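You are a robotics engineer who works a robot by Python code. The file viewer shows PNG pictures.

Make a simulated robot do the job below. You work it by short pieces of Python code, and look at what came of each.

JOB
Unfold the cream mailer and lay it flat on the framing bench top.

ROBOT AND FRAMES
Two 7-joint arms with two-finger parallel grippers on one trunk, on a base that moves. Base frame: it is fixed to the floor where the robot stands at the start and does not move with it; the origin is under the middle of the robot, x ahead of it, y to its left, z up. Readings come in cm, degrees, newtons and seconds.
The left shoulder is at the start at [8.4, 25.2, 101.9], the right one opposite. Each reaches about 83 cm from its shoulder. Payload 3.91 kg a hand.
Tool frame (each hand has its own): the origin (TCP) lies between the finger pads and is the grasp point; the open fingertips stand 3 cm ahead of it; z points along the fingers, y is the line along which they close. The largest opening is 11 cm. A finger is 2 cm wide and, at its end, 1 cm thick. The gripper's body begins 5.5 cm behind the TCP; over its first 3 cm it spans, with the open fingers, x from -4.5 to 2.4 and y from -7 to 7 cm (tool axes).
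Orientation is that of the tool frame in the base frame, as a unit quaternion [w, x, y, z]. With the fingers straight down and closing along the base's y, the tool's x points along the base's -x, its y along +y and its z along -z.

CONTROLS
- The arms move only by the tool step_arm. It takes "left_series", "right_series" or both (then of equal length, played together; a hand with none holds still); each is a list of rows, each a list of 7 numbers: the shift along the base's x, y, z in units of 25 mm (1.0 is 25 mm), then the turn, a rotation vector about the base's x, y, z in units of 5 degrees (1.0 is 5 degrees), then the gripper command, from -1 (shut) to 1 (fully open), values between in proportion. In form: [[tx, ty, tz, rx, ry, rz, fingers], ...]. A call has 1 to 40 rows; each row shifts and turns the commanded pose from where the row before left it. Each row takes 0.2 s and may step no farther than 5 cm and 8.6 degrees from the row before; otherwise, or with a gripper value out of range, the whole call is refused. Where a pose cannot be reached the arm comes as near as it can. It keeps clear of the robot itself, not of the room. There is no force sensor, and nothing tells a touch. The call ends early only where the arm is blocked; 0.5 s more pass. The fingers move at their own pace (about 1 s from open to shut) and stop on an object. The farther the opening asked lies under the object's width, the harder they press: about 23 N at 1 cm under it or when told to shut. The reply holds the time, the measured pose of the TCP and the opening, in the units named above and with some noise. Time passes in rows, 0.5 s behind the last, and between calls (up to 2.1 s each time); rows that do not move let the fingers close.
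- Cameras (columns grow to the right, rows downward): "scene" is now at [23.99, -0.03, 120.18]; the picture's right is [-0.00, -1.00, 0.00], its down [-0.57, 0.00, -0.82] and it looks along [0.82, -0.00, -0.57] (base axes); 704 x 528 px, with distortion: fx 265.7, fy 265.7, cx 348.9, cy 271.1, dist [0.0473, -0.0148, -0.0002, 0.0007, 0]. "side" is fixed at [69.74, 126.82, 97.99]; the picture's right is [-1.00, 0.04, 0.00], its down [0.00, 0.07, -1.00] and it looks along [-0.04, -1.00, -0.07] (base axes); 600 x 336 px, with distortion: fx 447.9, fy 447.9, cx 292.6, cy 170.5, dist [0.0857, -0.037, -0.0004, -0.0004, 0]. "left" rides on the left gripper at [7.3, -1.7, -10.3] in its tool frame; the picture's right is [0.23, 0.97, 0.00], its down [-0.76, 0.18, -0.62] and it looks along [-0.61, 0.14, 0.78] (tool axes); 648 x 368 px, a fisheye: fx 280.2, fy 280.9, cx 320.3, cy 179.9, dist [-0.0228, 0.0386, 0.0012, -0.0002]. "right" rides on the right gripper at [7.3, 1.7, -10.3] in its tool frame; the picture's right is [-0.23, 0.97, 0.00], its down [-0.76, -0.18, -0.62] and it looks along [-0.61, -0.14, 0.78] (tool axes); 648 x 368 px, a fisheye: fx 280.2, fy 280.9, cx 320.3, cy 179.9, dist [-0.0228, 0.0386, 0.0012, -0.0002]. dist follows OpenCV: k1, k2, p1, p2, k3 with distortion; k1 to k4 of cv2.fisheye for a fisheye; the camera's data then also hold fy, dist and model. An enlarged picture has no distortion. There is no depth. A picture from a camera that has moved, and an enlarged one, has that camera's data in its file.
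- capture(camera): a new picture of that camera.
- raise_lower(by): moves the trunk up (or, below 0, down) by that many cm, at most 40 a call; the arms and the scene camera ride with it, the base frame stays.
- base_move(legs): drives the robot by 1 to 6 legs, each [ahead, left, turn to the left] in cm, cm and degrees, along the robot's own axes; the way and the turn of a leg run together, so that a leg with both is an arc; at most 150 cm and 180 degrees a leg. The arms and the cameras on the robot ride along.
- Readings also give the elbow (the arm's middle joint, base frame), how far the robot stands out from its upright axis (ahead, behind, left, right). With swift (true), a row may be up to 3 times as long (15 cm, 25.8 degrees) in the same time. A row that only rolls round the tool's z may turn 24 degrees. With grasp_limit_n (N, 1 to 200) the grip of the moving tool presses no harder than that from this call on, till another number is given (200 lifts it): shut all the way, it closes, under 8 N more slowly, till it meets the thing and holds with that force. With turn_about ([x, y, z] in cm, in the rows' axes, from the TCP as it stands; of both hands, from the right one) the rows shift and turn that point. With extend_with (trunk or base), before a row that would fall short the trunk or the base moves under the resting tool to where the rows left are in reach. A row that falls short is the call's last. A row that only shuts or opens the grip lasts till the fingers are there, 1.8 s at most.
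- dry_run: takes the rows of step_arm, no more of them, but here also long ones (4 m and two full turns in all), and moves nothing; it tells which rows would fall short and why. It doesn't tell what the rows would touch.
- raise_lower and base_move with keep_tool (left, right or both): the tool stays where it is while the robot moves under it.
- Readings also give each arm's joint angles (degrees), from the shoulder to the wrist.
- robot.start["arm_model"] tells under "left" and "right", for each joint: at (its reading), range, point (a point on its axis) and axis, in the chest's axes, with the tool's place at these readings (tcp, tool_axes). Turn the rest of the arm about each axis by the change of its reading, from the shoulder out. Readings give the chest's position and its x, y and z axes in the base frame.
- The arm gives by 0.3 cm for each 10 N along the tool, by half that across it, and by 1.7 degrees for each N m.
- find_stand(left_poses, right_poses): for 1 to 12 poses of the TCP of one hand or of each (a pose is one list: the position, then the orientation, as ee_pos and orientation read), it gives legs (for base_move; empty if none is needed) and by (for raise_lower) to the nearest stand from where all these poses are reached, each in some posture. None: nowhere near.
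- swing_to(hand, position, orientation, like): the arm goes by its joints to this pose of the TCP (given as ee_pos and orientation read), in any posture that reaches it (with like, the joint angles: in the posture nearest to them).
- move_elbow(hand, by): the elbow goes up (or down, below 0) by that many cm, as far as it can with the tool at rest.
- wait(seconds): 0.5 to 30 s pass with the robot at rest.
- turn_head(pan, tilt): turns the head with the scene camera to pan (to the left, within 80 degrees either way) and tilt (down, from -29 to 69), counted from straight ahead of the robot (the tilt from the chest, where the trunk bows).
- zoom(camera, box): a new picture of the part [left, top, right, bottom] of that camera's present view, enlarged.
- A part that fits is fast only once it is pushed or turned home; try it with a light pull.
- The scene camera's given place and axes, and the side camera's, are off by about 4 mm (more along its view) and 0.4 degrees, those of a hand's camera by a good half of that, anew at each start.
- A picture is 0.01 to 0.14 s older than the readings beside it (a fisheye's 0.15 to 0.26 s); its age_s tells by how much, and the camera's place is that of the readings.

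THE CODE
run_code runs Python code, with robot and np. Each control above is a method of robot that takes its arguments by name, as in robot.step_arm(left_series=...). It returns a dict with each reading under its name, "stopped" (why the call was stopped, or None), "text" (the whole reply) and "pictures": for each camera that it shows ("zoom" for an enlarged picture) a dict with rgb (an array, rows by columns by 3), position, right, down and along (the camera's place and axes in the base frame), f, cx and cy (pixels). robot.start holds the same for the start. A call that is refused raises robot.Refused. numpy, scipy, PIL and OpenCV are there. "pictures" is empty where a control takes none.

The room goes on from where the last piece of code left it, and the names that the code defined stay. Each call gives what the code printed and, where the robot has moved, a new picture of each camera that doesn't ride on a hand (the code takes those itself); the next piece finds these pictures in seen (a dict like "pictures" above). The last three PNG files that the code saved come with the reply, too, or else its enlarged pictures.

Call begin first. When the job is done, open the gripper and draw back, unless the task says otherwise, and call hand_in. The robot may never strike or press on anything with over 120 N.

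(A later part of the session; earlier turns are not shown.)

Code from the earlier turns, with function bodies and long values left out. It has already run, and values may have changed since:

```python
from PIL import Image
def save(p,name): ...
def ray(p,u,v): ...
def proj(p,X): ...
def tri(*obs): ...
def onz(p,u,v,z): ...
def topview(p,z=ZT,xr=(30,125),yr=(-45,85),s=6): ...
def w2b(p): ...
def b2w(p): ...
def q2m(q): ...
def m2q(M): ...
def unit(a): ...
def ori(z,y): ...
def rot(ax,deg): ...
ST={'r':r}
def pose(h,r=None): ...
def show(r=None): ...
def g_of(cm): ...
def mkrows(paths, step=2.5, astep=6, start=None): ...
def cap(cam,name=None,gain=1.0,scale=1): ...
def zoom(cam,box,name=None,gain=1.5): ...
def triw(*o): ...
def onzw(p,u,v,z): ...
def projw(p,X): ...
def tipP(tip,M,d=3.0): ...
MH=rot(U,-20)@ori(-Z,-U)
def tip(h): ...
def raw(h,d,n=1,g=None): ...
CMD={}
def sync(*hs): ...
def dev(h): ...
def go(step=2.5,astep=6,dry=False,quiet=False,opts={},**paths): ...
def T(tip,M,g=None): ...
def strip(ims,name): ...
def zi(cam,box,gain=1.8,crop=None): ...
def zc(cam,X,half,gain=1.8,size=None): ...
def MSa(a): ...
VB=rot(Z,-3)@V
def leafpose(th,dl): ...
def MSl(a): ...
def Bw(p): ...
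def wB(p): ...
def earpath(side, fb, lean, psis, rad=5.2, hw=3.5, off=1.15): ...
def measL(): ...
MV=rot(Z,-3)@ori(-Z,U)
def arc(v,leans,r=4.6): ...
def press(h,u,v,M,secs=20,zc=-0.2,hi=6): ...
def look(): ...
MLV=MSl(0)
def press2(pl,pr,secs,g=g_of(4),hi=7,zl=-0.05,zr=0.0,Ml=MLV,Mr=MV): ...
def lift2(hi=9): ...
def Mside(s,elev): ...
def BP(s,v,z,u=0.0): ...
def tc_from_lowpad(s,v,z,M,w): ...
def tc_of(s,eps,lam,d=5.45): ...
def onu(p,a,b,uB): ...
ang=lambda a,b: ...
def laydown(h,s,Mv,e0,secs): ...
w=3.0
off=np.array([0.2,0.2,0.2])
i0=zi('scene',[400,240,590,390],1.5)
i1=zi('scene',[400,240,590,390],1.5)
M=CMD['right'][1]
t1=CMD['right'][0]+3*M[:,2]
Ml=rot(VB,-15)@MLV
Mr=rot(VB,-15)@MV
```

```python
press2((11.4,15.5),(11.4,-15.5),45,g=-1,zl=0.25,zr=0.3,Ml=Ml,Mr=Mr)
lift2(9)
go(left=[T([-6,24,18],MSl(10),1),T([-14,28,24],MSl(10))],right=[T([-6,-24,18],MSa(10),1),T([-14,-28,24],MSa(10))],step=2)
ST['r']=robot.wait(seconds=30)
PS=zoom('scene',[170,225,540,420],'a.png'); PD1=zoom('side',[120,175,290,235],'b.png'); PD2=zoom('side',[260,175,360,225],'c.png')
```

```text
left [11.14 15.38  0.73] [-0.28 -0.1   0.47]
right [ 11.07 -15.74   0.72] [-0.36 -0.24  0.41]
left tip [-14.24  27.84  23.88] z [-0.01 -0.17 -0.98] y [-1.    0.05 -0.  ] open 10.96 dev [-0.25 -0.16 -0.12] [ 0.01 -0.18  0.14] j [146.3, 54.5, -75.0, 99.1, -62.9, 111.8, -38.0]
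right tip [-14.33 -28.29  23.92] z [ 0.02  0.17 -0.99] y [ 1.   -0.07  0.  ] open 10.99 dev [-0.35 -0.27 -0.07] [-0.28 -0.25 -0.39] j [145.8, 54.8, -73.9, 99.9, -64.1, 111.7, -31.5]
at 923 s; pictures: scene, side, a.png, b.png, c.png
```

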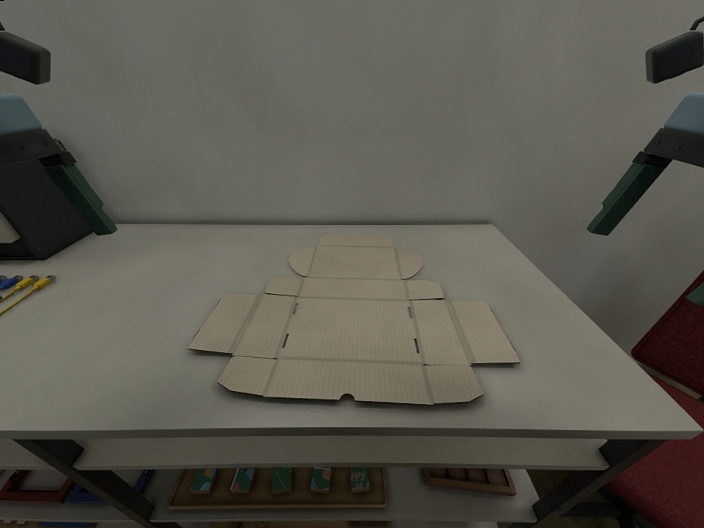

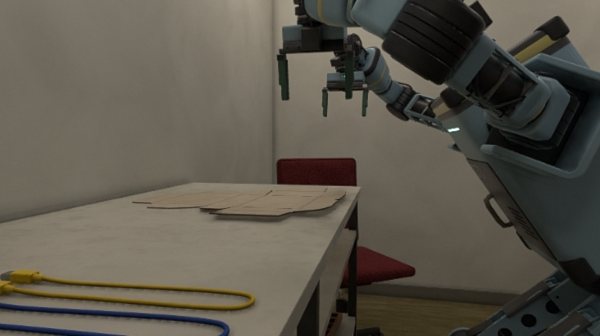

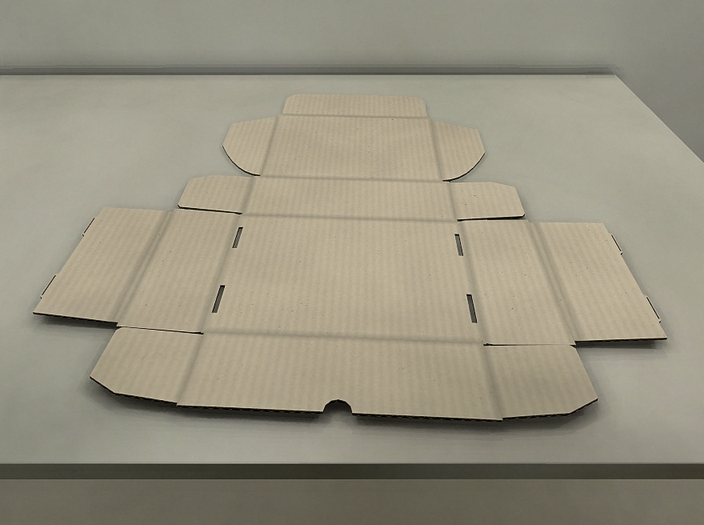

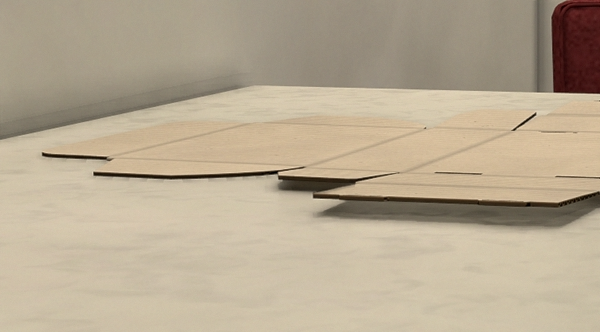

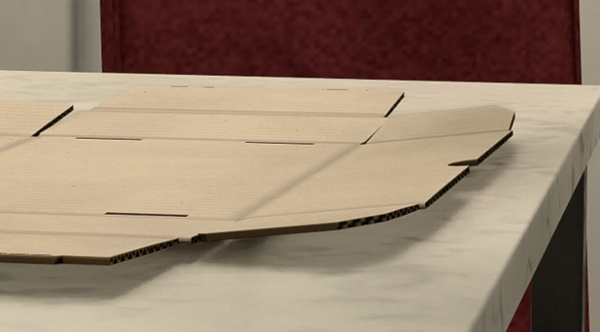

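```python
for n,a,P,b in [('slot LF front',(214,312),PD2,(187,215)),('slot RF front',(474,322),PD2,(313,144)),('slot LB back',(240,227),PD1,(435,173)),('L leaf back',(102,208),PD1,(314,194)),('L leaf front',(34,312),PD2,(110,258)),('R leaf front',(666,337),PD2,(403,93)),('R leaf back',(602,223),PD2,(133,86)),('FL ear',(90,376),PD2,(337,223)),('FR ear',(597,399),PD2,(493,104)),('FR ear2',(569,412),PD2,(514,112)),('front wall R',(502,419),PD2,(512,130)),('front wall L',(177,403),PD2,(424,204)),('BR ear',(525,214),PD2,(72,105)),('BL ear',(177,205),PD1,(356,181)),('L dust',(231,125),PD1,(94,172))]:
    X,e=triw((PS,*a),(P,*b)); print(n,wB(X),e)
```

```text
slot LF front [-6.   12.05  0.33] [0.29, 0.29]
slot RF front [ -5.75 -11.84   0.04] [0.31, 0.31]
slot LB back [ 5.6  12.06  0.26] [0.4, 0.4]
L leaf back [ 6.83 27.88  1.37] [0.37, 0.37]
L leaf front [-7.62 27.84  1.38] [0.28, 0.28]
R leaf front [ -7.06 -28.12   0.71] [0.3, 0.3]
R leaf back [  7.65 -27.89   0.8 ] [0.37, 0.37]
FL ear [-13.55  19.98   1.48] [0.21, 0.21]
FR ear [-13.18 -19.92   1.1 ] [0.1, 0.1]
FR ear2 [-14.47 -17.42   1.09] [0.21, 0.21]
front wall R [-15.11 -12.3    0.84] [0.19, 0.19]
front wall L [-15.26  12.49   1.11] [0.24, 0.24]
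BR ear [  8.64 -19.76   0.75] [0.5, 0.5]
BL ear [ 7.97 19.73  0.96] [0.56, 0.56]
L dust [27.29 17.91  0.39] [0.39, 0.39]
at 923 s; pictures: none, as the robot has not moved
```

```python
a0=zi('side',[120,170,360,235],1.5)
robot.wait(seconds=30); ST['r']=robot.wait(seconds=30)
a1=zi('side',[120,170,360,235],1.5)
Image.fromarray(np.vstack([a0[60:280],a1[60:280]])).save('a.png'); show()
```

```text
left p [-14.26  28.35  26.85] z [-0.01 -0.17 -0.98] y [-1.    0.05 -0.  ] open 10.96 j [146.3, 54.5, -74.9, 99.1, -62.8, 111.8, -38.0] elb [-32.57  50.56  29.38]
right p [-14.35 -28.8   26.85] z [ 0.02  0.18 -0.98] y [ 1.   -0.07  0.  ] open 10.99 j [145.6, 54.9, -73.8, 99.8, -63.9, 111.4, -31.6] elb [-32.97 -50.82  29.35]
at 983 s; pictures: scene, side, a.png
```

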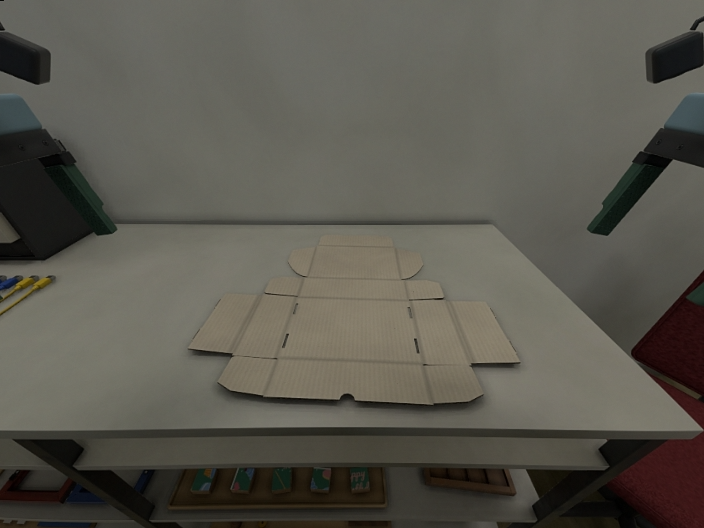

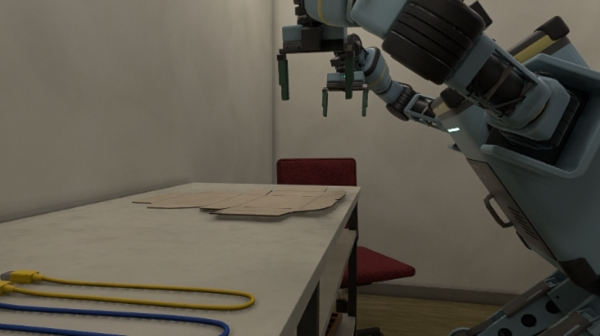

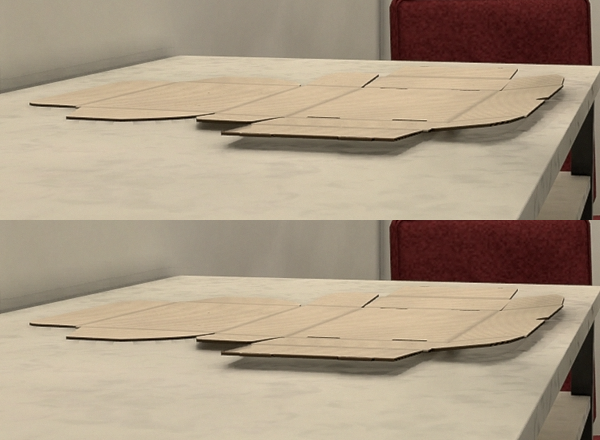

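Request:
hand_in()

```text
Handed in.
```

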